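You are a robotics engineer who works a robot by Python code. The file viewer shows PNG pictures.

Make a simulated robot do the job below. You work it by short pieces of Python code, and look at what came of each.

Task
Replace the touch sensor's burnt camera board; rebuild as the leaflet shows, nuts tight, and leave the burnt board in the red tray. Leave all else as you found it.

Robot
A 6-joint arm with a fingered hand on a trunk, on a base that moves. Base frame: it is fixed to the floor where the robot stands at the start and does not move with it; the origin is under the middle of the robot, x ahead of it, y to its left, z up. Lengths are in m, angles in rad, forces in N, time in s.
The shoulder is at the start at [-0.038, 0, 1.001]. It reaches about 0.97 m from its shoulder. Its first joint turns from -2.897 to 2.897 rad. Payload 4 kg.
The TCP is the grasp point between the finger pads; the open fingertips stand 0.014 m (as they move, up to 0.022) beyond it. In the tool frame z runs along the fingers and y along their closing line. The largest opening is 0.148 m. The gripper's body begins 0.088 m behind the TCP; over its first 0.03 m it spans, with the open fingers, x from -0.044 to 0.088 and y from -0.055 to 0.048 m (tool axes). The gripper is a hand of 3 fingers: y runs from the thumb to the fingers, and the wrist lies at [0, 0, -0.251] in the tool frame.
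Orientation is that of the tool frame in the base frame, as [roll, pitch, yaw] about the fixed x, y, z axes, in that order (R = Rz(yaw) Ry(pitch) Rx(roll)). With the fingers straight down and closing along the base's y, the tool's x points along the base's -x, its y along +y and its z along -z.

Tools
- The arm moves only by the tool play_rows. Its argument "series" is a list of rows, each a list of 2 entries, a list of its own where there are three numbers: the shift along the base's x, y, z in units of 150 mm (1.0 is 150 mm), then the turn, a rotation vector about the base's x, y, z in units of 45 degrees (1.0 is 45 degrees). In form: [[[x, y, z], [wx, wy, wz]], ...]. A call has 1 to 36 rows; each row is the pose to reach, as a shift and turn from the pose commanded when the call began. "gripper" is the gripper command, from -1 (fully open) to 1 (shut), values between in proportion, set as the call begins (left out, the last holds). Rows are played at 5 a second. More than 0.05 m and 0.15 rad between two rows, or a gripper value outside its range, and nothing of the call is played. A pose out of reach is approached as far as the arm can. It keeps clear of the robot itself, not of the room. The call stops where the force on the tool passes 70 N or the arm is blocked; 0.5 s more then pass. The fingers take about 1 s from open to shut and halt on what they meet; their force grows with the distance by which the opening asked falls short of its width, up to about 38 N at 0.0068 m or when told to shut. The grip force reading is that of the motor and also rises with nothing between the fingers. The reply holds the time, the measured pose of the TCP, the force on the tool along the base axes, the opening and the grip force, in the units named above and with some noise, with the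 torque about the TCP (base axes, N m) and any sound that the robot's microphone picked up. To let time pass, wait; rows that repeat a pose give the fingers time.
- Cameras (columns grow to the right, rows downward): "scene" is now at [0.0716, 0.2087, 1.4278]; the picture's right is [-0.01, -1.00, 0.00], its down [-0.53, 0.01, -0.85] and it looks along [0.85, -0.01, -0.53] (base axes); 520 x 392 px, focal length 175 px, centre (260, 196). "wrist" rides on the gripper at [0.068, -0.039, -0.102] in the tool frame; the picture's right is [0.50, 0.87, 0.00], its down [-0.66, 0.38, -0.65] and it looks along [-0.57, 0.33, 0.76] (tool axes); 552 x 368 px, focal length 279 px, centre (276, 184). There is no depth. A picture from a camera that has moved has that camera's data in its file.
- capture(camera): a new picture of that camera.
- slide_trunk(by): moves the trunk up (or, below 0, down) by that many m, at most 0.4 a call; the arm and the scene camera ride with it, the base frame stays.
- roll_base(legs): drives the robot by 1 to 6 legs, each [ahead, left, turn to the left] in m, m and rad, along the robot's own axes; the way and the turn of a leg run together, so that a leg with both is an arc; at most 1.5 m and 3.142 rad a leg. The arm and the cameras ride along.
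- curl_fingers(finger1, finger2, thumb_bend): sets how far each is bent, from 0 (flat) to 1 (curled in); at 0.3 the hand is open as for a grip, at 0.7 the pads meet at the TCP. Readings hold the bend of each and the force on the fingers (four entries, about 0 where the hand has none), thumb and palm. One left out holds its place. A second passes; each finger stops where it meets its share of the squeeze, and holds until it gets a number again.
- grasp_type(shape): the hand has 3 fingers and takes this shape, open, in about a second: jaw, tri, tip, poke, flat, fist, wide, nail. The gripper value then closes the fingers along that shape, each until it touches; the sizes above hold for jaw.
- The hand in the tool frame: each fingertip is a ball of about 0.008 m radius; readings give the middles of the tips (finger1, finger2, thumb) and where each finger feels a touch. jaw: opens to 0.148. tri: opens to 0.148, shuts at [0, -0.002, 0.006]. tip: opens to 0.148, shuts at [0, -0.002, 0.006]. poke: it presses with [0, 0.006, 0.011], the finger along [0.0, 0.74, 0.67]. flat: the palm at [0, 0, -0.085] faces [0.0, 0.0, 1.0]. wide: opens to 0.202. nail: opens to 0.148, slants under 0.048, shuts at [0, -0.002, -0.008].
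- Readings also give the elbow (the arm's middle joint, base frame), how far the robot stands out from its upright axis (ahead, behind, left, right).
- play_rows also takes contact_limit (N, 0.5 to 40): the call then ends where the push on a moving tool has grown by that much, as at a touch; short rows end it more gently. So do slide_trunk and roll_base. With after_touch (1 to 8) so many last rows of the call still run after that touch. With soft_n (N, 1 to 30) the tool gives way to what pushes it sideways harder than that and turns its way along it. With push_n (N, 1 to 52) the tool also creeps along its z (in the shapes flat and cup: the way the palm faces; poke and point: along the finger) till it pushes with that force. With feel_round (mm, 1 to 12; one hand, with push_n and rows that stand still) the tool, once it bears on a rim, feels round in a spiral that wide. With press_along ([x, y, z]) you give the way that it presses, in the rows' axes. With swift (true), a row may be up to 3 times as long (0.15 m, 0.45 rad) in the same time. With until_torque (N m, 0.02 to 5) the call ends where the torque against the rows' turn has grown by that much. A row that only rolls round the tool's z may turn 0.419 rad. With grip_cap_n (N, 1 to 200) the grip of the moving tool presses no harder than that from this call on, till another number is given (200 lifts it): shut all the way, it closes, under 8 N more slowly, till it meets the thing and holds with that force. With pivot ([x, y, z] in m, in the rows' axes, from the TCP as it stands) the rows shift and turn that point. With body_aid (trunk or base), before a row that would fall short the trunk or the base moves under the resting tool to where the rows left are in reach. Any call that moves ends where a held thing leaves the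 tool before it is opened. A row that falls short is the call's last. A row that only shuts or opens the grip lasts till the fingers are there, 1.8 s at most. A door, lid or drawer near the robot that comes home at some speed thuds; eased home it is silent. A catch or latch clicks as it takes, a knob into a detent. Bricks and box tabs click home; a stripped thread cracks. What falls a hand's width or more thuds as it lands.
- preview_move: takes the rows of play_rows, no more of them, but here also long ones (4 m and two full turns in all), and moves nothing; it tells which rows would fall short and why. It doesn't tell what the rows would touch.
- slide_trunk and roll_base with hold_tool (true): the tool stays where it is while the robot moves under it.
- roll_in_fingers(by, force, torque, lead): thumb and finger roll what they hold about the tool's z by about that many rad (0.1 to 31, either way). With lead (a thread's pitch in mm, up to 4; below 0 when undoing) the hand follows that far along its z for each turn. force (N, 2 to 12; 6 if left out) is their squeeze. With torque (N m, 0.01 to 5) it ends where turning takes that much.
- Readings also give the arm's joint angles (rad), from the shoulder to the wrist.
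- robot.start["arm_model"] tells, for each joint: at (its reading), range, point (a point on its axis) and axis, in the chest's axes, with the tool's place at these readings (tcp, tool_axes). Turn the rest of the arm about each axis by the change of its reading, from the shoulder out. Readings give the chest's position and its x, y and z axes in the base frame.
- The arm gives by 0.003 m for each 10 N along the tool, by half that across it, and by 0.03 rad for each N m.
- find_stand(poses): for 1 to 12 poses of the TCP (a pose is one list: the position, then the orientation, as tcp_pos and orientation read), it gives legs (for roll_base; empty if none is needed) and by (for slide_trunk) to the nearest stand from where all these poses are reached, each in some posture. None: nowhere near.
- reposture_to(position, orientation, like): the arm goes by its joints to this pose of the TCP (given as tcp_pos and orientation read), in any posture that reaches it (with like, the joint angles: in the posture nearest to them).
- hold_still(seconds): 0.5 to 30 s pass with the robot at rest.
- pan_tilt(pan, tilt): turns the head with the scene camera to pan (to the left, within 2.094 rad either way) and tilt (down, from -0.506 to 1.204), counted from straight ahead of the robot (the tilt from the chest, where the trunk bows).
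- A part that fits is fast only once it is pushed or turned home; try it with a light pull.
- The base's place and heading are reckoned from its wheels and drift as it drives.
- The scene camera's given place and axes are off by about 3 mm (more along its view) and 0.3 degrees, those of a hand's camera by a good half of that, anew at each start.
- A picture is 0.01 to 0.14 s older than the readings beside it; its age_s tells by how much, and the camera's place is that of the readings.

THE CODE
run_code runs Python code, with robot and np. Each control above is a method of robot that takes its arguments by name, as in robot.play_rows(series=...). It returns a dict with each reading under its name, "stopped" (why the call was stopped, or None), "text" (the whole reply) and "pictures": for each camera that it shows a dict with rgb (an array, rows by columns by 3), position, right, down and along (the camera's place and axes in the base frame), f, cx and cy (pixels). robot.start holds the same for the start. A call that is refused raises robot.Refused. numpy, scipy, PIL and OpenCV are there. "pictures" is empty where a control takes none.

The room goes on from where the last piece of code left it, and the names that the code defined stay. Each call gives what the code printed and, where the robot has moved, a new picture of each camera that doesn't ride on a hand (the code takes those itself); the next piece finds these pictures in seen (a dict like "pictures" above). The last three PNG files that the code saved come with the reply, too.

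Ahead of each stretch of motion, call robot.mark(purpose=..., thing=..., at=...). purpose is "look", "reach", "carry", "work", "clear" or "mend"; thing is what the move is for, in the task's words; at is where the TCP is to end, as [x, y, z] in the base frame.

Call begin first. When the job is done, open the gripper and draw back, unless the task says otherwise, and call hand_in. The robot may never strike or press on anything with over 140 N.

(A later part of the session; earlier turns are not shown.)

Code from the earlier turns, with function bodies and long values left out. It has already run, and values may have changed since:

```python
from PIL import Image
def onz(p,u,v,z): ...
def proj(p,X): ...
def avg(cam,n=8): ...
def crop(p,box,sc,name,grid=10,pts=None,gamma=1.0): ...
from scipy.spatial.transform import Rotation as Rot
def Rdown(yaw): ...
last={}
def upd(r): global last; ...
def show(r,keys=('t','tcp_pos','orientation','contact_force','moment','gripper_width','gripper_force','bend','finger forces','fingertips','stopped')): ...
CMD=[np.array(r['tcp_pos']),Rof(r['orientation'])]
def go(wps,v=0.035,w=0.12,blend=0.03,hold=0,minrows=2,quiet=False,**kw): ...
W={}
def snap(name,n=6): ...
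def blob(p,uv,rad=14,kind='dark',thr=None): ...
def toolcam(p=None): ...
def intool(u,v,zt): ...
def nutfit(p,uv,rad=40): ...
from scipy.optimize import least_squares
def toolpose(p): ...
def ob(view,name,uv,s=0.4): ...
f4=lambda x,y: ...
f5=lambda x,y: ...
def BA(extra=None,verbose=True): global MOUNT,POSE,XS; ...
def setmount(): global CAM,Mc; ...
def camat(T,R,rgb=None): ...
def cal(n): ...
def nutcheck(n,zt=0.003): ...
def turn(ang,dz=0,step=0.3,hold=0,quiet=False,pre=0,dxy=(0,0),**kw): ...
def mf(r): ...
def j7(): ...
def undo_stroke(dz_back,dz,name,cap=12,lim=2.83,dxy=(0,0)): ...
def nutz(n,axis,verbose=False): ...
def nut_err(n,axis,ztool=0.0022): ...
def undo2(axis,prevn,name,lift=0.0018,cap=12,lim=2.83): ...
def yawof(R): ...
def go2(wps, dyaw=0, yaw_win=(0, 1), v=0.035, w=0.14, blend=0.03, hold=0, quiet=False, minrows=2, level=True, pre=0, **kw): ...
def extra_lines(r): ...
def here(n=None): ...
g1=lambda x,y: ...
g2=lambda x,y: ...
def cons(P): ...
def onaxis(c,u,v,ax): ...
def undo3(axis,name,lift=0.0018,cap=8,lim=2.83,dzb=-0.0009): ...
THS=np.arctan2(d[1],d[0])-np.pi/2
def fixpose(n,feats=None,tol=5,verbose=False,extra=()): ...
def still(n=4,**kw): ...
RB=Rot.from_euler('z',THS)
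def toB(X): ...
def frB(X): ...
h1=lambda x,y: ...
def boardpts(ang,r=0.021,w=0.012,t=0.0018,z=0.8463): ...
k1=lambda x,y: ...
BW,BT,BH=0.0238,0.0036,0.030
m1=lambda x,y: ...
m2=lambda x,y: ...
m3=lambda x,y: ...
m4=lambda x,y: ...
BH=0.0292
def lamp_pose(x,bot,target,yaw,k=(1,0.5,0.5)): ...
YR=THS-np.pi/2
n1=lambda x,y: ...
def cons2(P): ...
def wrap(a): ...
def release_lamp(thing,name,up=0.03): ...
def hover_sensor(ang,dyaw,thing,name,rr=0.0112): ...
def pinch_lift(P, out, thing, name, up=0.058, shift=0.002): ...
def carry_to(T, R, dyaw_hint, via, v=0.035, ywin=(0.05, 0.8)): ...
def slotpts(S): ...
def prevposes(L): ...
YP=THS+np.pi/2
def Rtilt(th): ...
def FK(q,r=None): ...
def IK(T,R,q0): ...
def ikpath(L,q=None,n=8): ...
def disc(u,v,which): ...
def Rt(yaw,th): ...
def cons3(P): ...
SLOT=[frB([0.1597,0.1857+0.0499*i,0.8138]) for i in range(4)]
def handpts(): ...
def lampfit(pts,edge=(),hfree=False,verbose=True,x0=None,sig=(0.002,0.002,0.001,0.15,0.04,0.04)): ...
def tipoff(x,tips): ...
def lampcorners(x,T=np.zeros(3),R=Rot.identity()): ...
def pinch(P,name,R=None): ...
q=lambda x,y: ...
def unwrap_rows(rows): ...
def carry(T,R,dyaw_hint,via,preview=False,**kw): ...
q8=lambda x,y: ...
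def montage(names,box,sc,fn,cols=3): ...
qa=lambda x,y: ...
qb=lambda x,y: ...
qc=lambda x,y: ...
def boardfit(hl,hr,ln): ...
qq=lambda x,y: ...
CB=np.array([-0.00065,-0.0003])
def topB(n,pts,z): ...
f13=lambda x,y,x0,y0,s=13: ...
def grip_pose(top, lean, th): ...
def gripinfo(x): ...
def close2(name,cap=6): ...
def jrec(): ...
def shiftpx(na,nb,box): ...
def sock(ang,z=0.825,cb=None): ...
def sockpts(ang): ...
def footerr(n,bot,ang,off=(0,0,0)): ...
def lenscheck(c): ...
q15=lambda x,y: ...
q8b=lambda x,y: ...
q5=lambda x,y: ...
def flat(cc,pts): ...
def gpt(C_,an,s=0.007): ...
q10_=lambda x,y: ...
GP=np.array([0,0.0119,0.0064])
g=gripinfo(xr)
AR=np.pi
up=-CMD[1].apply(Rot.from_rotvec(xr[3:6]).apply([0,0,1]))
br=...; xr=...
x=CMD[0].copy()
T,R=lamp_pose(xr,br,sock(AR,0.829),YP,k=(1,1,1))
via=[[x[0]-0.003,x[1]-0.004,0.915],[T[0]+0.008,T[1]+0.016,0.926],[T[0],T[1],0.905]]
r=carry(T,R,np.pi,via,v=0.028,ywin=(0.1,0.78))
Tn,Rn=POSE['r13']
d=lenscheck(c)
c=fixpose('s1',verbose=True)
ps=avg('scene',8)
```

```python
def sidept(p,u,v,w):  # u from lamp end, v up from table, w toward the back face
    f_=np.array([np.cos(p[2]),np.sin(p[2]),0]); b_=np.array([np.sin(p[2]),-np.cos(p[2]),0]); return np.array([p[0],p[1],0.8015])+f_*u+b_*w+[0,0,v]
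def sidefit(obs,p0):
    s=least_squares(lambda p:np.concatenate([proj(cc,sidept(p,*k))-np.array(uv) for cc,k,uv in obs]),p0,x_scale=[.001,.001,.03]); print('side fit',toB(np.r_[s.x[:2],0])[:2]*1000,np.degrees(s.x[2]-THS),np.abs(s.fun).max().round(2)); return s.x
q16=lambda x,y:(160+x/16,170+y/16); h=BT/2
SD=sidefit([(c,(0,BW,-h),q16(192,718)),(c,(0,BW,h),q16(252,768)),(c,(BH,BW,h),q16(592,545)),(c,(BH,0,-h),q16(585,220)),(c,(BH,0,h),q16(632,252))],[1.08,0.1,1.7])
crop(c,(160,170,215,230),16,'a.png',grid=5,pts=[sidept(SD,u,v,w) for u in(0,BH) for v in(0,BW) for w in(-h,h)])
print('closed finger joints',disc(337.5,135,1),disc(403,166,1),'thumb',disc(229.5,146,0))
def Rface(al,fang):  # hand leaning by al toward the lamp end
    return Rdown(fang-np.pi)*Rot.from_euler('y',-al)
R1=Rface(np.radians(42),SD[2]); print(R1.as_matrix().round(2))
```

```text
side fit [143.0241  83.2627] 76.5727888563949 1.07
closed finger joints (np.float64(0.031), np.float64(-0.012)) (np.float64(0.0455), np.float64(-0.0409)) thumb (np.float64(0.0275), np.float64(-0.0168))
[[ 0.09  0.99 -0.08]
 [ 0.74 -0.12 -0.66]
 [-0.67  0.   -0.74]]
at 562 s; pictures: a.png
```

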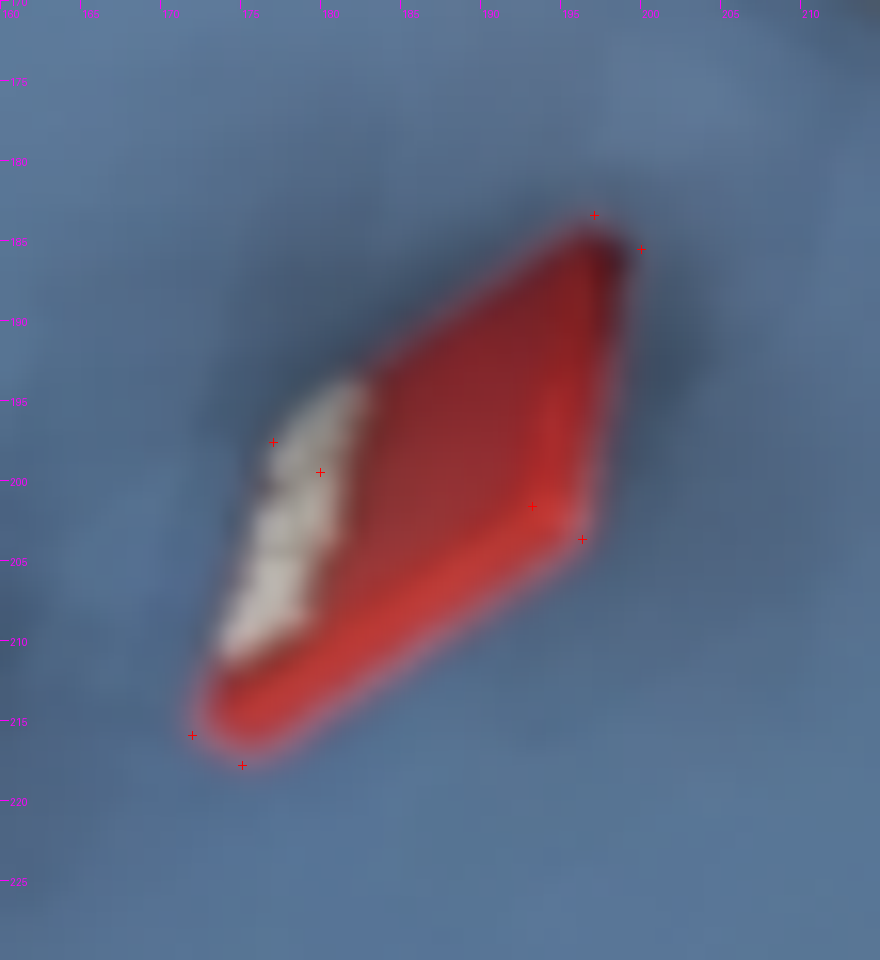

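```python
def Rface(al,fang): return Rdown(fang-np.pi)*Rot.from_euler('y',al)
def linkpts(rt):
    L=[]
    for a,r_ in zip((30,150,270),rt):
        e_=np.array([np.cos(np.radians(a)),np.sin(np.radians(a)),0]); P_=[e_*r_+[0,0,0.005],e_*(0.0205+0.72*r_)+[0,0,-0.0125],e_*(0.040+0.38*r_)+[0,0,-0.041],e_*0.033+[0,0,-0.09]]
        for (A,B,ra,rb) in((P_[0],P_[1],0.008,0.0105),(P_[1],P_[2],0.0105,0.012),(P_[2],P_[3],0.012,0.012)):
            for t in np.linspace(0,1,5): L.append((a,A+(B-A)*t,ra+(rb-ra)*t))
    return L
def boxd(p,c_,h_): d=np.abs(p-np.array(c_))-np.array(h_); return np.linalg.norm(np.maximum(d,0))+min(d.max(),0)
def clear(T,R,rt):
    out={}
    for a,p_,r_ in linkpts(rt)+[(0,np.array(k),0.0) for k in handpts() if k[2]<-0.08]+[(1,np.array([0.088,-0.055,-0.088]),0.0)]:
        b=toB(T+R.apply(p_))
        for nm,d in(('table',b[2]-0.8015),('nut',boxd(b,[0.1185,0.046,0.808],[0.0128,0.0128,0.007])),('base',boxd(b,[0.1597,0.26,0.803],[0.024,0.126,0.003])),('bar',boxd(b,[0.1597,0.26,0.809],[0.007,0.101,0.0048])),('leaflet',0.24+0.3*(b[2]-0.8015)-b[0])):
            if d-r_<out.get(nm,(9,))[0]: out[nm]=(round(d-r_,4),a)
    print(out)
al=np.radians(42); R1=Rface(al,SD[2]); GT=np.array([0,-0.0028,0.005])  # board mid-plane point under the tips when gripped
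U0,V0=0.0105,0.0155
T1=sidept(SD,U0,V0,0)-R1.apply(GT); print(toB(T1)); clear(T1,R1,(0.0105,0.0105,0.024))
def inhand(T,R):  # board frame as lampfit uses it: top centre, z toward the foot, y toward the back face
    top_=sidept(SD,0,BW/2,0); z_=sidept(SD,1,0,0)-sidept(SD,0,0,0); y_=sidept(SD,0,0,1)-sidept(SD,0,0,0); Rb=Rot.from_matrix(np.c_[np.cross(y_,z_),y_,z_])
    return R.inv().apply(top_-T),R.inv()*Rb
tb,Rb=inhand(T1,R1); foot=tb+Rb.apply([0,0,BH]); print(tb,foot,np.degrees(Rb.as_rotvec()))
for yaw in(YP,YR):
    R2=Rdown(yaw)*Rb.inv(); T2=SLOT[0]-[0,0,0.0035]-R2.apply(foot); print(toB(T2),R2.as_matrix()[:,2]); clear(T2,R2,(0.0105,0.0105,0.012))
    mid=[(frB([0.15,0.14,0.87]),Rdown(YR)),(frB([0.15,0.15,0.87]),Rdown(THS))] if yaw==YP else [(frB([0.15,0.14,0.87]),Rdown(YR))]
    ikpath([(T1+[0,0,0.04],R1),(T1,R1),(T1+[0,0,0.04],R1)]+mid+[(T2+[0,0,0.03],R2),(T2,R2),(frB([0.17,0.1857,0.832]),Rt(yaw,-0.07))])
```

```text
[0.1474 0.0896 0.8207]
{'table': (np.float64(0.0014), 150), 'nut': (np.float64(0.013), 150), 'base': (np.float64(0.0308), 270), 'bar': (np.float64(0.0535), 30), 'leaflet': (np.float64(0.0783), 150)}
[-0.0102 -0.0028  0.0006] [ 0.0115 -0.0028  0.0202] [ 0. 48.  0.]
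[0.1569 0.1784 0.8323] [-0.0852  0.7382 -0.6691]
{'table': (np.float64(0.0107), 30), 'nut': (np.float64(0.0491), 30), 'base': (np.float64(0.0062), 30), 'bar': (np.float64(0.0005), 30), 'leaflet': (np.float64(0.0354), 1)}
[-0.12  0.35  1.95  1.15  0.73 -0.58] err 0.0000 
[-0.12  0.43  1.96  1.25  0.7  -0.71] err 0.0000 
[-0.12  0.35  1.95  1.15  0.73 -0.58] err 0.0000 
[-0.52  0.48  1.48 -0.11  1.01  0.57] err 0.0000 
[-0.53  0.5   1.45 -0.12  1.02 -0.98] err 0.0000 
[-0.24  0.5   1.73  1.12  0.87 -3.74] err 0.0000 OUT [6]
[-0.23  0.55  1.73  1.17  0.85 -3.81] err 0.0000 OUT [6]
[-0.55  0.68  1.23 -0.07  1.12 -2.56] err 0.0000 OUT [6]
[0.1625 0.193  0.8323] [ 0.0852 -0.7382 -0.6691]
{'table': (np.float64(0.0107), 30), 'nut': (np.float64(0.1233), 150), 'base': (np.float64(0.0062), 30), 'bar': (np.float64(0.0005), 30), 'leaflet': (np.float64(0.0466), 0)}
[-0.12  0.35  1.95  1.15  0.73 -0.58] err 0.0000 
[-0.12  0.43  1.96  1.25  0.7  -0.71] err 0.0000 
[-0.12  0.35  1.95  1.15  0.73 -0.58] err 0.0000 
[-0.52  0.48  1.48 -0.11  1.01  0.57] err 0.0000 
[-0.79  1.29  0.21 -0.78  2.07  0.64] err 0.0011 OUT [5]
[-0.78  1.33  0.21 -0.77  2.04  0.67] err 0.0010 OUT [5]
[-0.58  1.73 -0.97 -0.17  2.15  0.47] err 0.0000 OUT [3, 5]
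at 562 s; pictures: none, as the robot has not moved
```

```python
print(GT,GP,SD,T1,toB(T1))
print(last['text'])
```

```text
[ 0.     -0.0028  0.005 ] [0.     0.0119 0.0064] [1.0874 0.0991 1.4514] [1.091  0.1059 0.8207] [0.1474 0.0896 0.8207]
t: 561.7
tcp_pos: [1.0705, 0.2478, 0.9006]
orientation: [3.071, 0.002, 1.84]
contact_force: [0.4, 0.1, -1.1]
moment: [0.02, -0.05, -0.01]
gripper_width: 0.0715
gripper_force: 0.1
shape: fingers
bend: [0.65, 0.66, 0.36]
finger forces: [0.1, 0.1, 0.1, 0.0, 0.1, 0.0]
fingertips: [[0.0133, 0.0093, 0.0045], [-0.0118, 0.01, 0.0058], [-0.0002, -0.0762, 0.0056]]
joint angles: [-0.684, 0.538, 0.0, 1.314, -0.183, 1.082, 0.602]
elbow: [0.8322, -0.0033, 1.2627]
joints allow a turn about the tool's z of: [2.269, -3.491]
trunk travel left (down, up): [-0.148, 0.169]
robot x, y, heading: [0.6594, -0.1639, 0.121]
stands out: [0.502, 0.316, 0.447, 0.26]
chest position: [0.589, -0.1727, 1.0058]
chest axes: [[0.9735, 0.1161, -0.1968], [-0.1184, 0.993, -0.0002], [0.1954, 0.0235, 0.9804]]
head pan, tilt: [-0.099, 0.951]
stopped in row 5: the held thing left the tool; the commanded pose is now the measured one
at 562 s; pictures: none, as the robot has not moved
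```

```python
from PIL import Image
snap('s2',10)
Image.fromarray(np.clip(W['s2']['rgb'],0,255).astype('uint8')).resize((1104,736),Image.LANCZOS).save('w.png')
r=robot.capture(camera='scene'); im=r['pictures']['scene']['rgb']
Image.fromarray(im.astype('uint8')).resize((1040,784),Image.LANCZOS).save('s.png')
```

```text
at 562 s; pictures: w.png, s.png
```

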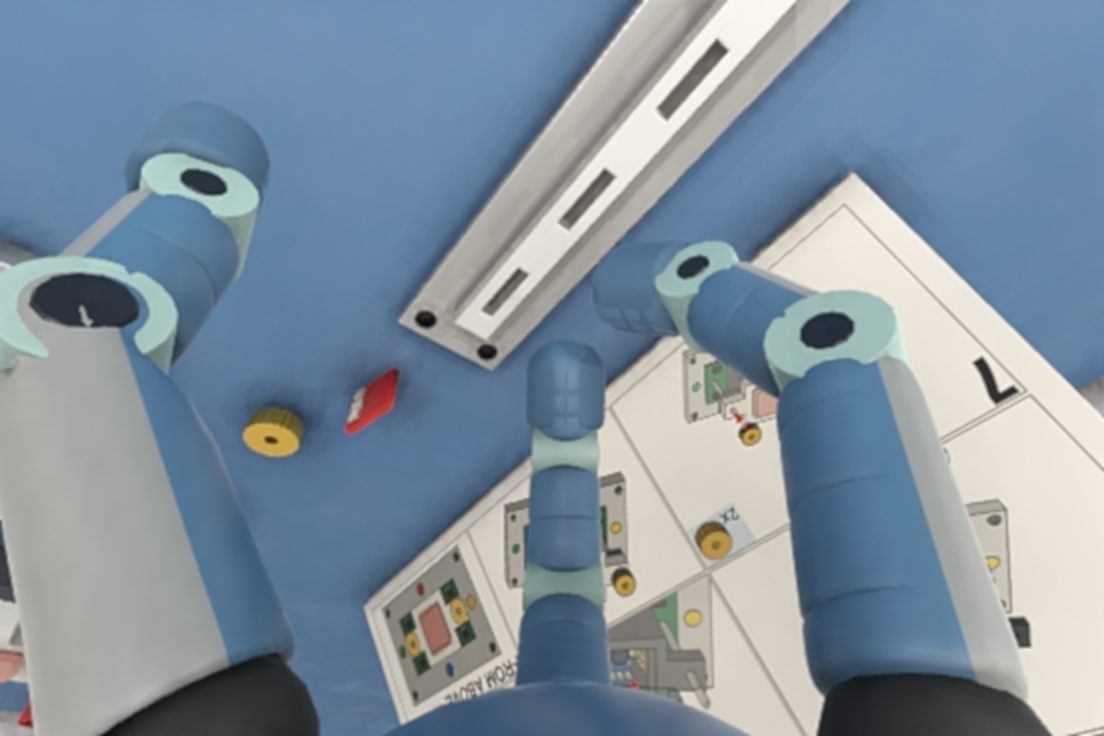

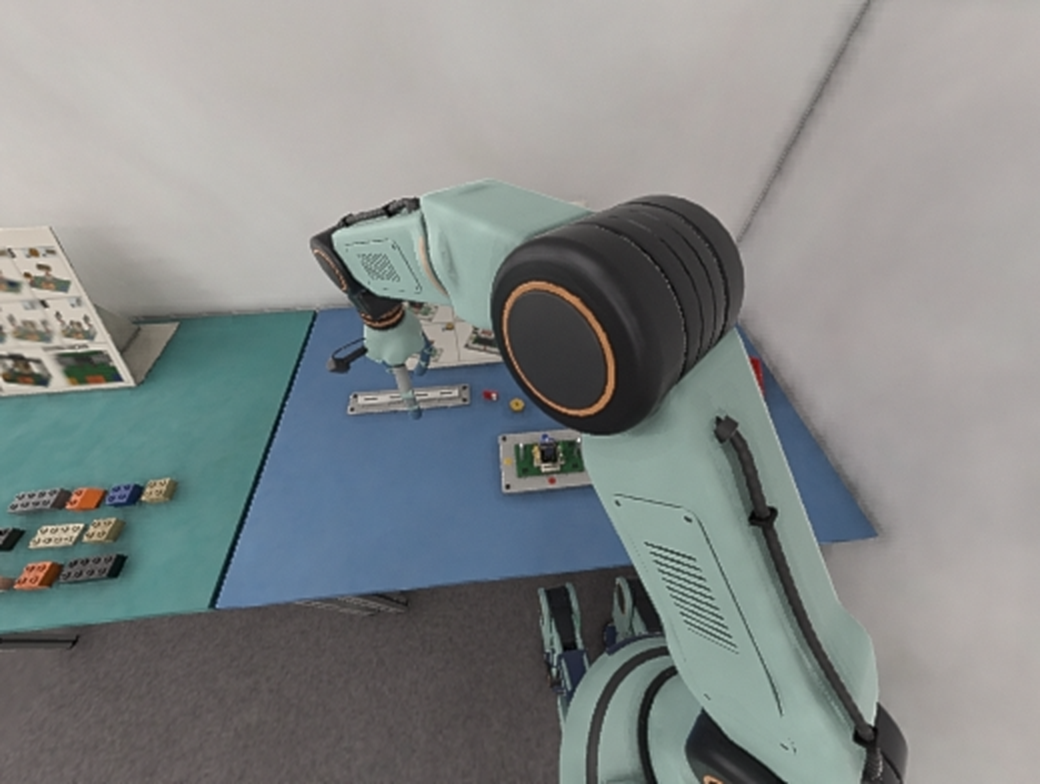

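```python
print(list(W.keys()))
for n in list(W.keys())[-45:]:
    try:
        T,R=toolpose(W[n]); print(n,(toB(T)*1000).round(0),round(wrap(yawof(R)-THS),2))
    except Exception as e: print(n,e)
```

```text
['w2', 'a1', 'a2', 'a3', 'w0', 'a4', 'a5', 'a6', 'a7', 'a8', 'a9', 'a10', 'a11o', 'a11', 'a12o', 'a12', 'a13o', 'a13', 'a14o', 'a14', 'a15', 'a16', 'a17', 'a18', 'b1', 'b2', 'b3', 'b4', 'b5', 'b6o', 'b6', 'b7o', 'b7', 'b8o', 'b8', 'b9o', 'b9', 'b10o', 'b10', 'b11', 'b12', 'c1', 'c2', 'c3', 'c4', 'c5', 'c6', 'c7', 'c8', 'd1', 'd2', 'd3', 'd4', 'd5', 'd6', 'e1', 'e2', 'e3', 'e4', 'f1', 'f2g', 'f2', 'f3', 'g1', 'g2', 'g3', 'tmp', 'g4', 'g5', 'g6', 'g7', 'g8', 'g9', 'h1', 'h2', 'h3', 'h4', 'h5', 'h6', 'h7', 'h8', 'h9', 'h10', 'h11', 'i1', 'i2', 'i3o', 'i3', 'i4', 'j1', 'j2', 'j3', 'k1', 'k2o', 'k2', 'k3', 'l1', 'l2', 'l3', 'l4', 'l5', 'l6', 'l7', 'l8', 'm1', 'm2', 'm3', 'm4', 'm5', 'm6', 'm7', 'm8', 'm9', 'n1', 'n2', 'n3o', 'n4o', 'n5o', 'n6o', 'n7', 'n8', 'n9', 'n10', 'n11', 'n12', 'n13', 'o1', 'o2', 'o3o', 'o4', 'o5', 'o6', 'o7', 'o8', 'o9', 'o10', 'o11', 'p1', 'p2', 'p3', 'p4', 'p5', 'p6', 'p7', 'p8', 'p10', 'p11', 'p12', 'p13', 'p14', 'p15', 'p16', 'p17', 'q1', 'q2', 'q3', 'q4', 'q5', 'q6', 'q7', 'q8', 'q9', 'q10', 'q11', 'r1', 'r2', 'r3', 'r4', 'r5', 'r6', 'r7', 'r8', 'r9', 'r10o', 'r11', 'r12', 'r13', 's1', 's2']
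o9 [ -1. -11. 852.] 3.14
o10 [ -1. -12. 846.] 3.14
o11 [ -2. -10. 876.] 3.14
p1 [151. 319. 896.] -1.58
p2 [155. 335. 856.] -1.57
p3 [152. 336. 835.] -1.57
p4 [152. 336. 835.] -1.57
p5 [154. 335. 853.] -1.57
p6 [154. 334. 847.] -1.57
p7 [149. 335. 844.] -1.57
p8 [146. 335. 834.] -1.57
p10 [146. 335. 834.] -1.57
p11 [147. 335. 839.] -1.56
p12 [145. 336. 849.] -1.57
p13 [ -2.  10. 856.] -0.01
p14 [ -1.  10. 855.] -0.01
p15 [ -2.  10. 850.] -0.01
p16 [ -0.  10. 844.] -0.01
p17 [ -2.  10. 874.] -0.01
q1 [-123.   70.  827.] -0.63
q2 [-122.   69.  819.] -0.63
q3 [-128.  110.  819.] -0.63
q4 [-136.  116.  818.] -0.63
q5 [-102.  105.  842.] -0.64
q6 [-102.  104.  818.] -0.68
q7 [-101.  104.  799.] -0.68
q8 [-100.  104.  800.] -0.68
q9 [-100.  105.  820.] -0.68
q10 [163. 259. 819.] -1.57
q11 [168. 261. 845.] -1.57
r1 [159. 255. 848.] 3.11
r2 [161. 254. 830.] 3.11
r3 [161. 254. 829.] 3.12
r4 [160. 254. 848.] 3.12
r5 [153. 234. 844.] -1.53
r6 [151. 235. 842.] -1.54
r7 [150. 234. 835.] -1.53
r8 [146. 235. 833.] -1.53
r9 [147. 236. 833.] -1.57
r10o [147. 236. 834.] -1.57
r11 [147. 236. 834.] -1.57
r12 [146. 236. 847.] -1.57
r13 [142. 233. 900.] -1.42
s1 [142. 233. 900.] -1.42
s2 [142. 233. 900.] -1.42
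at 562 s; pictures: none, as the robot has not moved
```

```python
for n in ['p17','o11','r7','r12']:
    Image.fromarray(W[n]['rgb']).resize((1104,736),Image.LANCZOS).save(n+'.png') if n in('p17',) else None
c=cal('p17'); u,v=proj(c,frB([*CB,0.835])); print(u,v)
crop(c,(int(u-55),int(v-55),int(u+55),int(v+55)),9,'a.png')
montage(['r7','r8','r9','r11','r12','r13'],(255,100,355,200),5,'b.png')
```

```text
265.3242397227967 120.30773060758509
at 562 s; pictures: p17.png, a.png, b.png
```

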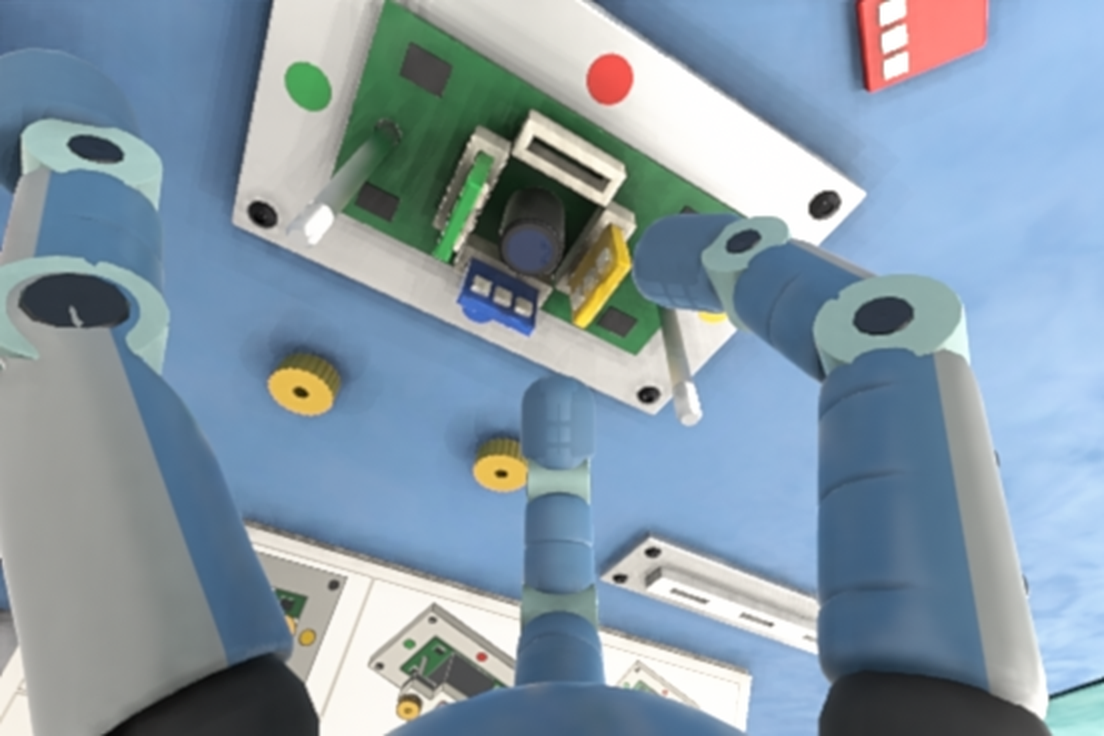

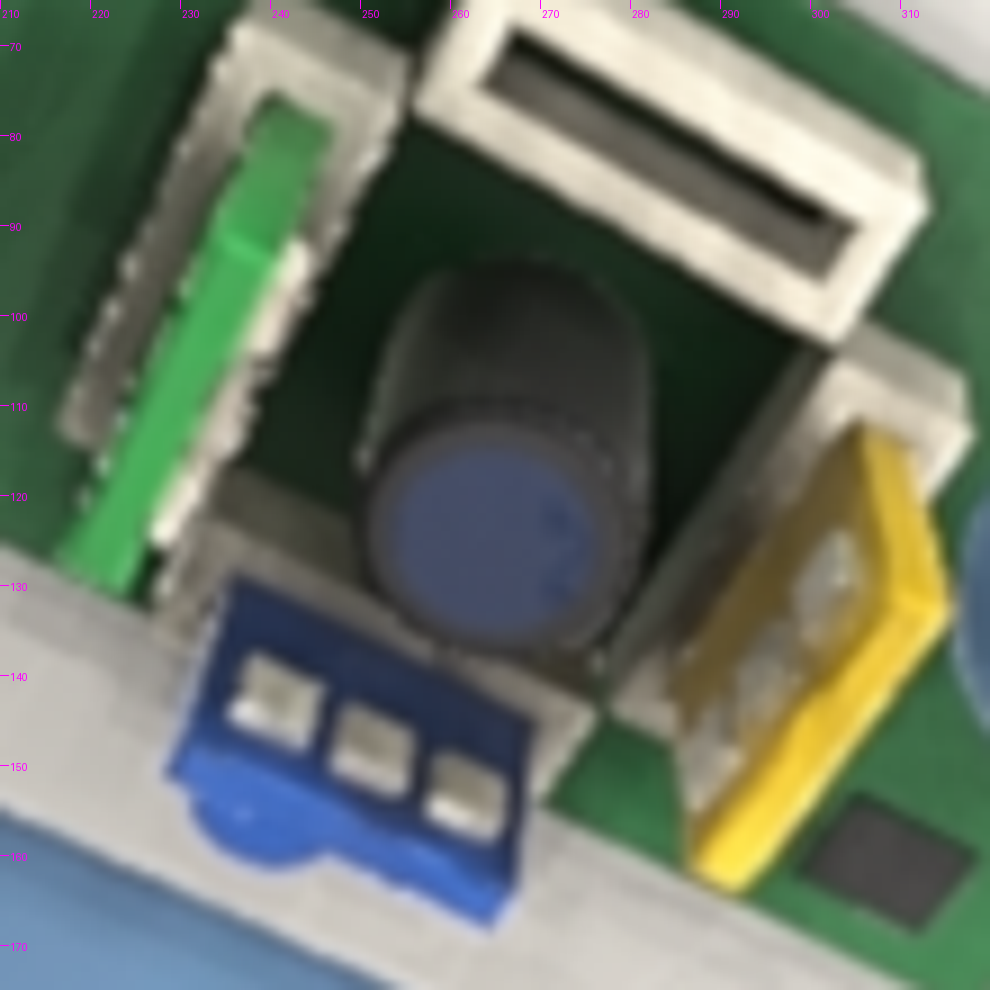

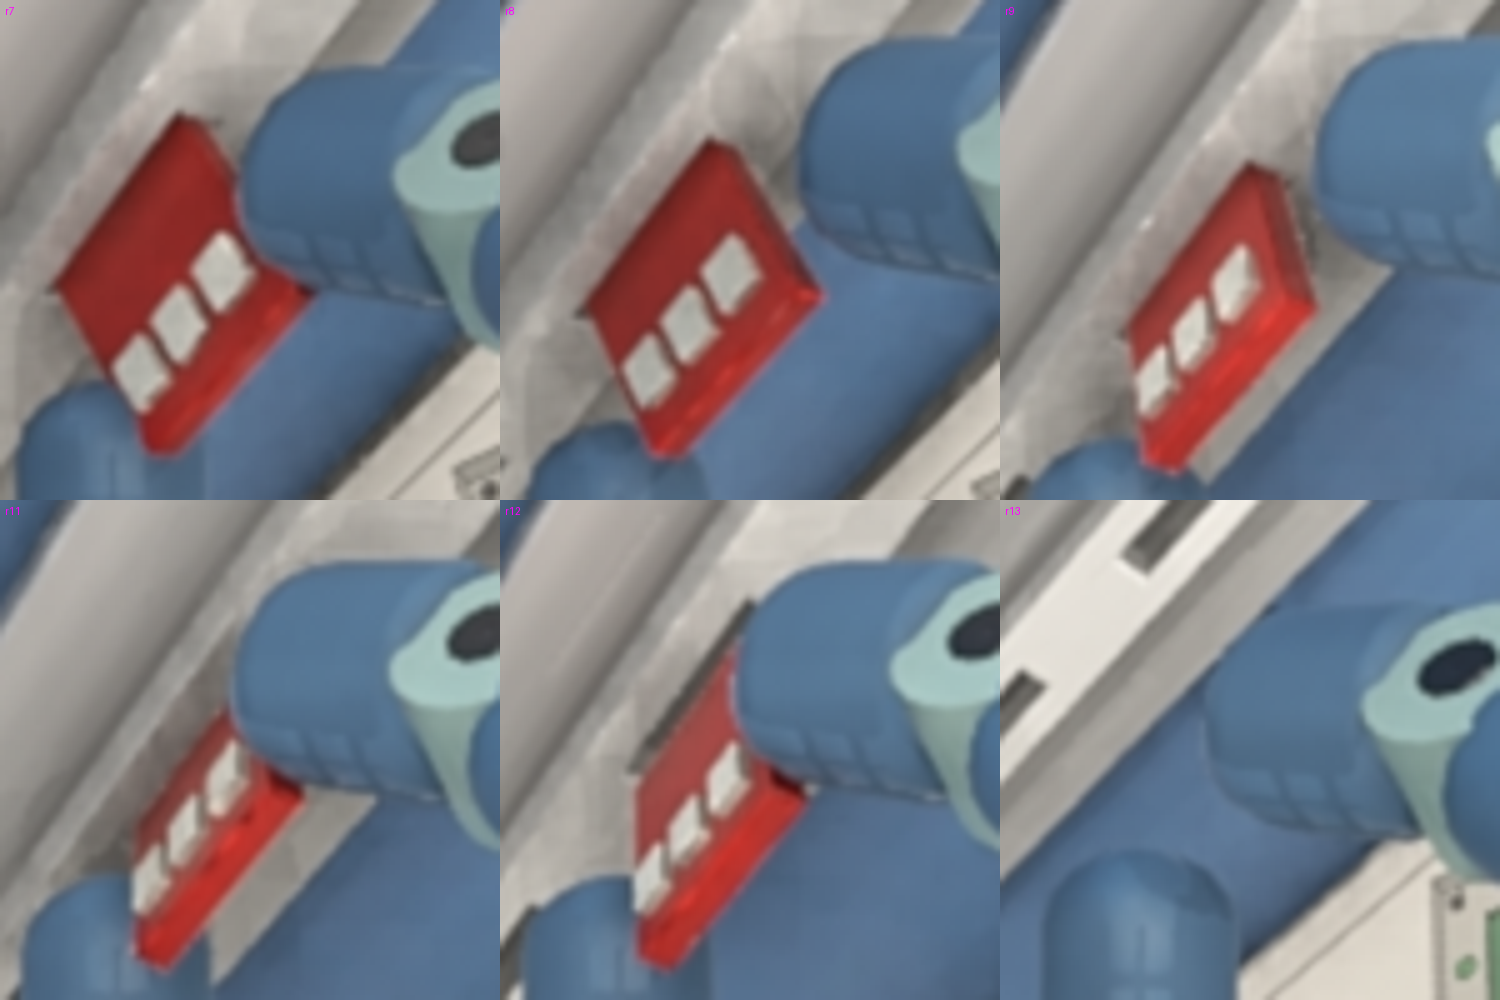

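```python
c=cal('p17'); 
for uv in[(250.3,122),(281.5,126)]: print('lens rim',(toB(onz(c,*uv,0.8403))-np.r_[CB,0])[:2]*1000)
here('s1')
GT=np.array([0,-0.004,0.005])
R1=Rface(np.radians(43),SD[2]); T1=sidept(SD,0.0095,0.0155,0)-R1.apply(GT)
clear(T1,R1,(0.010,0.010,0.026))
tb,Rb=inhand(T1,R1); foot=tb+Rb.apply([0,0,BH]); print(tb*1000,foot*1000,Rb.as_rotvec())
q1=ikpath([(T1+[0,0,0.03],R1),(T1,R1),(T1+[0,0,0.035],R1)])
def Rboard(yaw,inpl=0,out=0):  # board frame in base: y toward back face along tool-y of yaw
    return Rdown(yaw)*Rot.from_euler('y',inpl)*Rot.from_euler('x',out)
for si in(0,1,2):
  for inpl in (0,8):
    R2=Rboard(YP,np.radians(inpl))*Rb.inv(); S=np.array(SLOT[si]); 
    print(si,inpl,S,'tool z in B',RB.inv().apply(R2.apply([0,0,1])).round(2))
    Sb=frB([0.1597,0.1857+0.0499*si,0.8138-0.003]); T2=Sb-R2.apply(foot)
    clear(T2,R2,(0.010,0.010,0.026))
    Rm=R1*Rot.from_rotvec([0,0,np.pi/2]); 
    ikpath([((T1+T2)/2+[0,0,0.04],Rm),(T2+[0,0,0.02],R2),(T2,R2)],q=q1)
```

```text
lens rim [ 2.5489 -7.5959]
lens rim [-4.0475  8.4225]
{'table': (np.float64(0.0014), 150), 'nut': (np.float64(0.0138), 150), 'base': (np.float64(0.0318), 270), 'bar': (np.float64(0.0551), 30), 'leaflet': (np.float64(0.0773), 150)}
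[-9.4031 -4.      1.1539] [11.9525 -4.     21.0682] [-0.      0.8203  0.    ]
[-0.11  0.38  1.95  1.2   0.73 -0.64] err 0.0000 
[-0.11  0.44  1.96  1.27  0.71 -0.74] err 0.0000 
[-0.11  0.36  1.95  1.19  0.74 -0.62] err 0.0000 
0 0 [1.0922 0.2028 0.8138] tool z in B [-0.    0.73 -0.68]
{'table': (np.float64(0.0129), 30), 'nut': (np.float64(0.051), 30), 'base': (np.float64(0.0084), 30), 'bar': (np.float64(0.0026), 30), 'leaflet': (np.float64(0.0377), 1)}
[-0.21  0.37  1.91  1.18  0.69  1.05] err 0.0000 
[-0.24  0.51  1.73  1.11  0.86  2.55] err 0.0000 
[-0.24  0.54  1.73  1.14  0.84  2.5 ] err 0.0000 
0 8 [1.0922 0.2028 0.8138] tool z in B [ 0.    0.63 -0.78]
{'table': (np.float64(0.0159), 30), 'nut': (np.float64(0.061), 30), 'base': (np.float64(0.0114), 30), 'bar': (np.float64(0.0037), 30), 'leaflet': (np.float64(0.0419), 270)}
[-0.21  0.37  1.91  1.18  0.69  1.05] err 0.0000 
[-0.3   0.48  1.69  0.9   0.78  2.77] err 0.0000 
[-0.3   0.52  1.7   0.94  0.76  2.72] err 0.0000 
1 0 [1.0865 0.2524 0.8138] tool z in B [-0.    0.73 -0.68]
{'table': (np.float64(0.0129), 30), 'nut': (np.float64(0.0855), 0), 'base': (np.float64(0.0084), 30), 'bar': (np.float64(0.0026), 30), 'leaflet': (np.float64(0.0377), 1)}
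[-0.26  0.38  1.89  1.18  0.65  1.09] err 0.0000 
[-0.34  0.54  1.67  1.12  0.8   2.62] err 0.0000 
[-0.33  0.58  1.68  1.15  0.79  2.57] err 0.0000 
1 8 [1.0865 0.2524 0.8138] tool z in B [ 0.    0.63 -0.78]
{'table': (np.float64(0.0159), 30), 'nut': (np.float64(0.0989), 1), 'base': (np.float64(0.0114), 30), 'bar': (np.float64(0.0037), 30), 'leaflet': (np.float64(0.0419), 270)}
[-0.26  0.38  1.89  1.18  0.65  1.09] err 0.0000 
[-0.39  0.52  1.62  0.88  0.74  2.87] err 0.0000 
[-0.39  0.56  1.63  0.92  0.72  2.82] err 0.0000 
2 0 [1.0808 0.302  0.8138] tool z in B [-0.    0.73 -0.68]
{'table': (np.float64(0.0129), 30), 'nut': (np.float64(0.1201), 0), 'base': (np.float64(0.0084), 30), 'bar': (np.float64(0.0026), 30), 'leaflet': (np.float64(0.0377), 1)}
[-0.31  0.39  1.86  1.18  0.62  1.13] err 0.0000 
[-0.42  0.58  1.6   1.11  0.75  2.71] err 0.0000 
[-0.42  0.62  1.6   1.14  0.74  2.66] err 0.0000 
2 8 [1.0808 0.302  0.8138] tool z in B [ 0.    0.63 -0.78]
{'table': (np.float64(0.0159), 30), 'nut': (np.float64(0.131), 1), 'base': (np.float64(0.0114), 30), 'bar': (np.float64(0.0037), 30), 'leaflet': (np.float64(0.0419), 270)}
[-0.32  0.39  1.86  1.18  0.62  1.13] err 0.0000 
[-0.47  0.57  1.54  0.84  0.71  2.98] err 0.0000 
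[-0.47  0.61  1.54  0.88  0.69  2.93] err 0.0000
at 562 s; pictures: none, as the robot has not moved
```

```python
nb=sidept(SD,0,0,1)-sidept(SD,0,0,0)
Tp=T1+nb*0.004+[0,0,0.028]
robot.mark(purpose='reach',thing='red lamp board',at=list(T1))
r=upd(robot.curl_fingers(finger1=0.69,finger2=0.69,thumb_bend=0.60)); show(r)
go([(Tp,R1)],v=0.025,w=0.10,hold=1)
snap('s3',10); c=fixpose('s3',verbose=True); here('s3')
pts=[sidept(SD,u,v,w) for u in(0,BH) for v in(0,BW) for w in(-BT/2,BT/2)]
Image.fromarray(W['s3']['rgb']).resize((1104,736),Image.LANCZOS).save('w.png')
u,v=proj(c,sidept(SD,BH/2,BW/2,0)); crop(c,(int(u-45),int(v-45),int(u+45),int(v+45)),11,'a.png',pts=pts)
```

```text
t: 563.3 | tcp_pos: [1.0704, 0.2476, 0.9009] | orientation: [3.07, 0.002, 1.84] | contact_force: [0.5, 0.5, -0.1] | moment: [0.01, 0.02, 0.0] | gripper_width: 0.0433 | gripper_force: 0.1 | bend: [0.68, 0.69, 0.51] | finger forces: [0.0, 0.1, 0.0, 0.1, 0.1, 0.0] | fingertips: [[0.0096, 0.0056, 0.0052], [-0.0081, 0.0049, 0.0061], [0.0, -0.0516, 0.0089]] | stopped: None
t: 565.9 | tcp_pos: [1.0958, 0.1057, 0.8493] | orientation: [3.133, -0.75, 1.46] | contact_force: [0.0, -0.5, -0.2] | moment: [0.01, 0.01, -0.02] | gripper_width: 0.0178 | gripper_force: 0.1 | bend: [0.69, 0.69, 0.6] | finger forces: [0.0, 0.0, 0.1, 0.0, 0.0, 0.1] | fingertips: [[0.0088, 0.005, 0.0051], [-0.0081, 0.0049, 0.0061], [-0.0005, -0.0269, 0.0059]] | stopped: None
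  fix s3 ['sBL', 'rS1', 'rS2'] [ 0.2872 -0.8444  0.0311 -0.2163 -0.0778  0.3514] 0.3 [1.0955 0.105  0.8487] [ 3.1316 -0.7496  1.461 ]
at 566 s; pictures: scene, w.png, a.png
```

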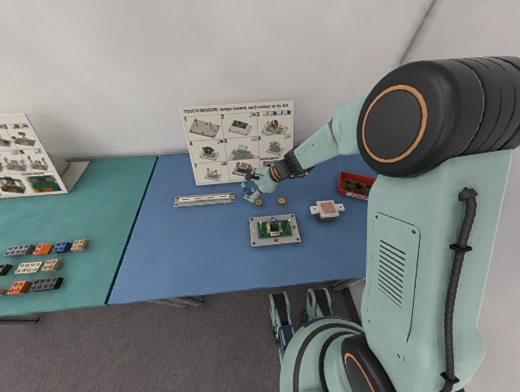

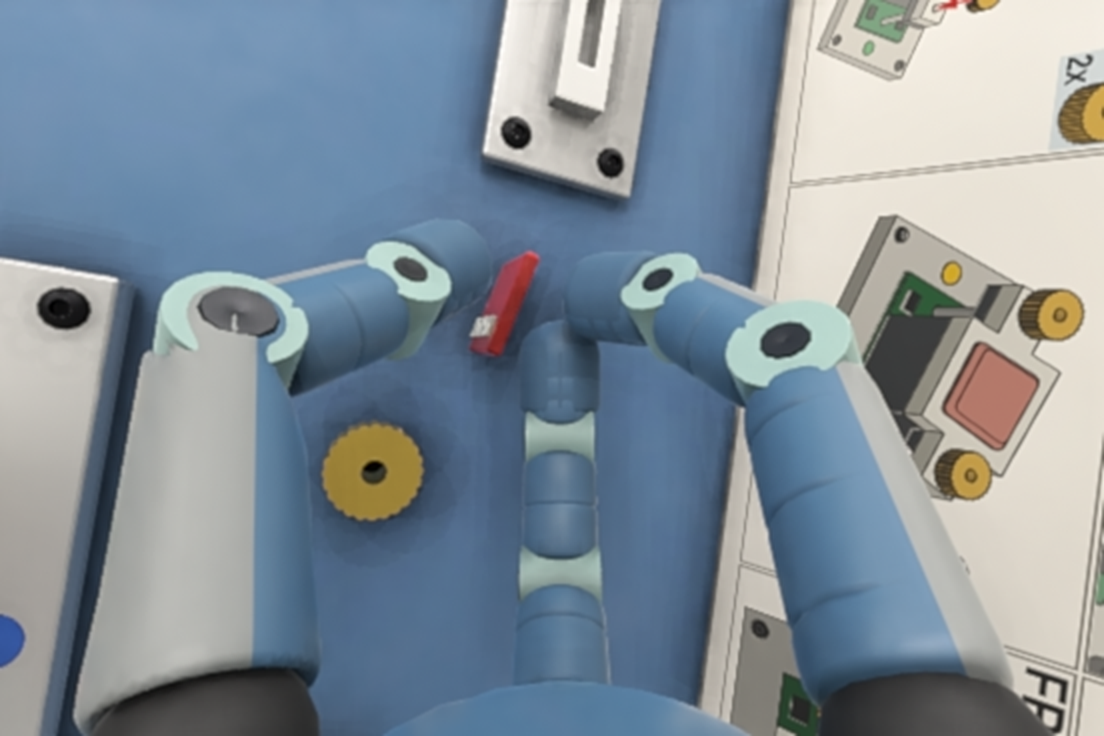

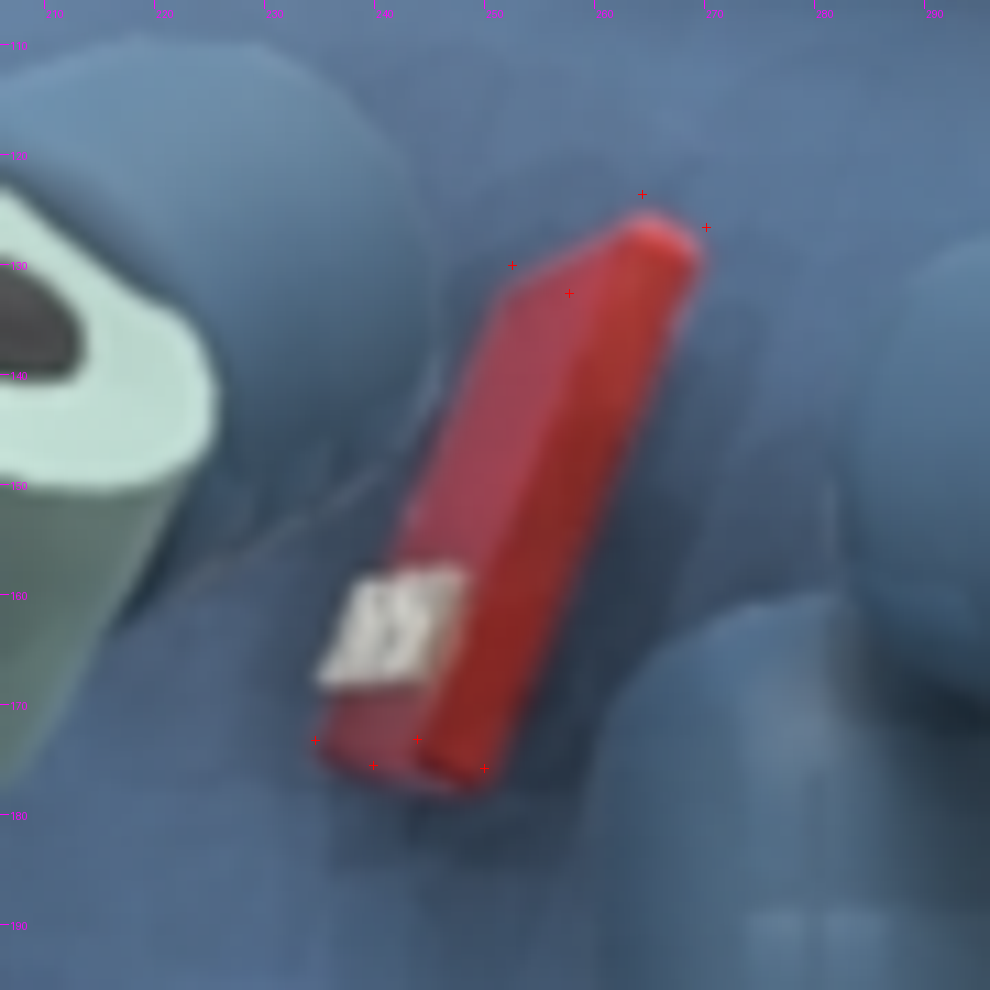

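```python
c=cal('s3'); h=BT/2
obs=[(c,(BH,BW,-h),(264.2,125.0)),(c,(BH,BW,h),(270.3,128.3)),(c,(0,BW,-h),(243.3,175.6)),(c,(0,BW,h),(250.3,178.4)),(c,(BH,0,-h),(251.8,132.3)),(c,(0,0,-h),(234.3,174.6))]
SD=sidefit(obs,SD)
GT=np.array([0,-0.0048,0.0056])
R1=Rface(np.radians(43),SD[2]); T1=sidept(SD,0.0102,0.0156,0)-R1.apply(GT); nb=sidept(SD,0,0,1)-sidept(SD,0,0,0)
clear(T1,R1,(0.010,0.010,0.026))
go([(T1+nb*0.003+[0,0,0.006],R1),(T1+nb*0.0015+[0,0,0.0005],R1)],v=0.006,blend=0.004,contact_limit=2.0)
snap('s4',10); c=fixpose('s4',verbose=True); here('s4')
print('err',RB.inv().apply(CMD[0]-T1)*1000, 'gap',(CMD[0]-T1)@nb*1000)
pts=[sidept(SD,u,v,w) for u in(0,BH) for v in(0,BW) for w in(-BT/2,BT/2)]
u,v=proj(c,sidept(SD,BH/2,BW/2,0)); crop(c,(int(u-55),int(v-55),int(u+55),int(v+55)),9,'a.png',pts=pts)
```

```text
side fit [143.0878  82.1933] 76.80220661299799 0.6
{'table': (np.float64(0.002), 150), 'nut': (np.float64(0.0149), 150), 'base': (np.float64(0.0327), 270), 'bar': (np.float64(0.0561), 30), 'leaflet': (np.float64(0.0765), 150)}
t: 567.5 | tcp_pos: [1.0956, 0.1047, 0.822] | orientation: [-3.138, -0.747, 1.451] | contact_force: [0.1, -0.7, -0.1] | moment: [-0.01, 0.0, 0.03] | gripper_width: 0.0178 | gripper_force: 0.1 | bend: [0.69, 0.69, 0.6] | finger forces: [0.0, 0.0, 0.0, 0.1, 0.0, 0.0] | fingertips: [[0.0088, 0.005, 0.0051], [-0.0081, 0.0049, 0.0061], [-0.0005, -0.0269, 0.0059]] | stopped: None
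  fix s4 ['rS1', 'rS2'] [ 0.1654 -0.7991 -0.2378 -0.2155 -0.0501 -0.1134] 0.3 [1.0951 0.1035 0.822 ] [-3.1387 -0.7478  1.4518]
err [ 1.9668 -0.6379  0.8424] gap 2.0605429825656656
at 567 s; pictures: scene, a.png
```

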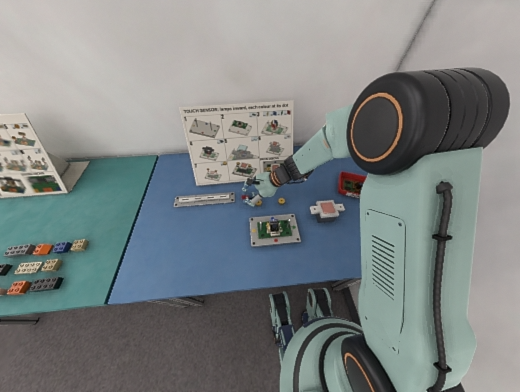

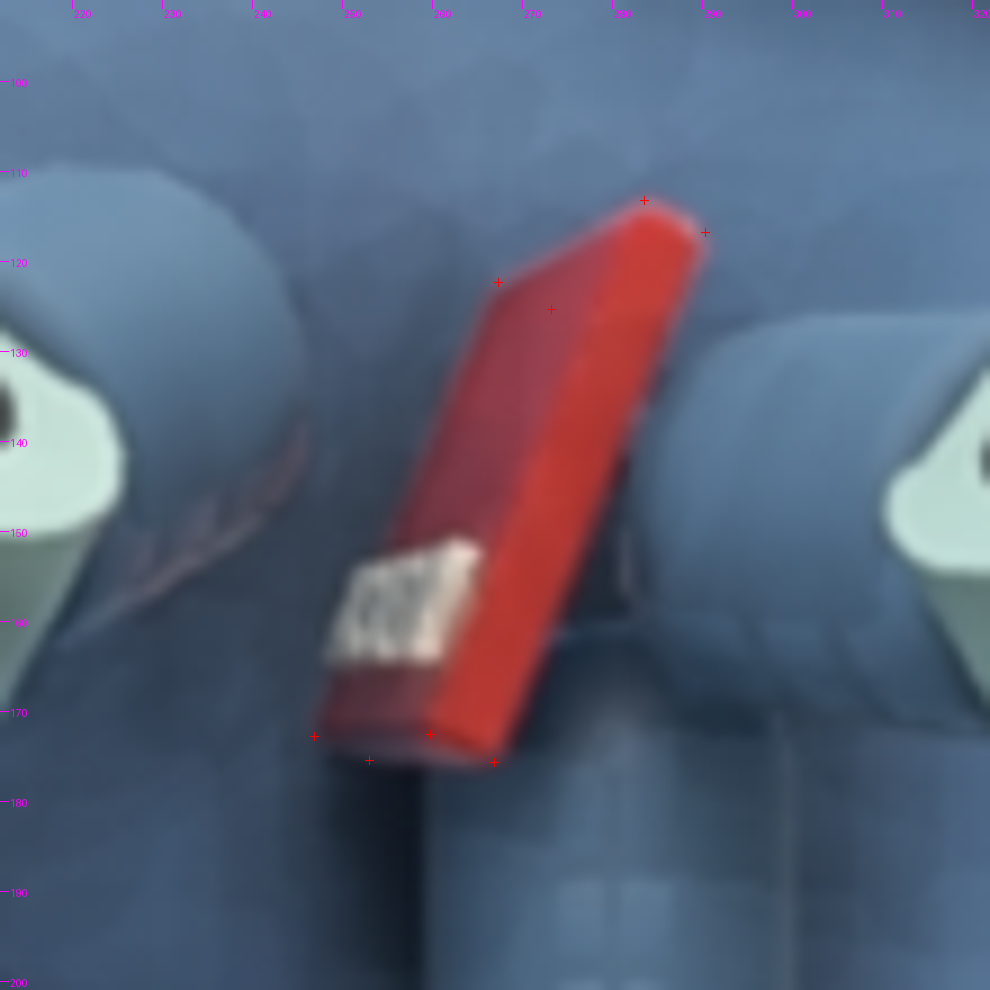

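```python
go([(T1+nb*0.0004+[0,0,-0.0004],R1)],v=0.002,contact_limit=2.0,grip_cap_n=6)
snap('s5o',10); c=fixpose('s5o',verbose=True); here('s5o')
print('err',RB.inv().apply(CMD[0]-T1)*1000, 'gap',(CMD[0]-T1)@nb*1000)
if abs((CMD[0]-T1)@nb)<0.002 and (CMD[0]-T1)[2]<0.001:
    r=upd(robot.curl_fingers(thumb_bend=0.70)); show(r)
    r=upd(robot.hold_still(seconds=0.7)); show(r); print(mf(r),extra_lines(r))
    snap('s5',10); c=fixpose('s5',verbose=True)
pts=[sidept(SD,u,v,w) for u in(0,BH) for v in(0,BW) for w in(-BT/2,BT/2)]
u,v=proj(c,sidept(SD,BH/2,BW/2,0)); crop(c,(int(u-55),int(v-55),int(u+55),int(v+55)),9,'a.png',pts=pts)
```

```text
t: 568.2 | tcp_pos: [1.094, 0.1031, 0.8207] | orientation: [-3.138, -0.747, 1.451] | contact_force: [0.1, 0.9, -0.9] | moment: [-0.01, 0.01, 0.0] | gripper_width: 0.0178 | gripper_force: 0.1 | bend: [0.69, 0.69, 0.6] | finger forces: [0.1, 0.0, 0.1, 0.1, 0.0, 0.1] | fingertips: [[0.0088, 0.005, 0.0051], [-0.0081, 0.0049, 0.0061], [-0.0005, -0.0269, 0.0059]] | stopped: None
  fix s5o ['rS1', 'rS2'] [ 0.087   0.3317  0.2787  0.1938 -0.0138 -0.1053] 0.2 [1.0941 0.1035 0.8211] [-3.1396 -0.7476  1.4526]
err [ 0.9372 -0.5235 -0.1312] gap 1.0320147550435463
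t: 569.5 | tcp_pos: [1.094, 0.1031, 0.8207] | orientation: [-3.138, -0.747, 1.451] | contact_force: [0.1, 0.6, 0.2] | moment: [0.0, -0.01, -0.02] | gripper_width: 0.0103 | gripper_force: 0.1 | bend: [0.69, 0.69, 0.66] | finger forces: [0.0, 0.0, 0.0, 0.0, 0.0, 0.0] | fingertips: [[0.0088, 0.005, 0.0051], [-0.0081, 0.0049, 0.0061], [-0.0006, -0.0192, 0.0082]] | stopped: None
t: 570.2 | tcp_pos: [1.094, 0.1031, 0.8207] | orientation: [-3.137, -0.747, 1.453] | contact_force: [0.9, -0.3, 0.2] | moment: [0.01, 0.05, 0.0] | gripper_width: 0.0052 | gripper_force: 2.3 | bend: [0.69, 0.69, 0.69] | finger forces: [1.0, 1.2, 0.1, 0.0, 2.5, 0.1] | fingertips: [[0.0091, 0.0059, 0.0057], [-0.0082, 0.0062, 0.0062], [0.0, -0.0116, 0.0085]] | stopped: None
[-0.07  0.17 -0.07] ['touch: [[0.0089, -0.0011, 0.0064], [-0.0089, -0.0006, 0.0058], [-0.0009, -0.0058, 0.0057]]']
  fix s5 ['rS1', 'rS2'] [ 0.2243  0.2749  0.289   0.1919 -0.0239 -0.1942] 0.2 [1.0942 0.1034 0.8211] [-3.139  -0.7477  1.4534]
at 570 s; pictures: scene, a.png
```

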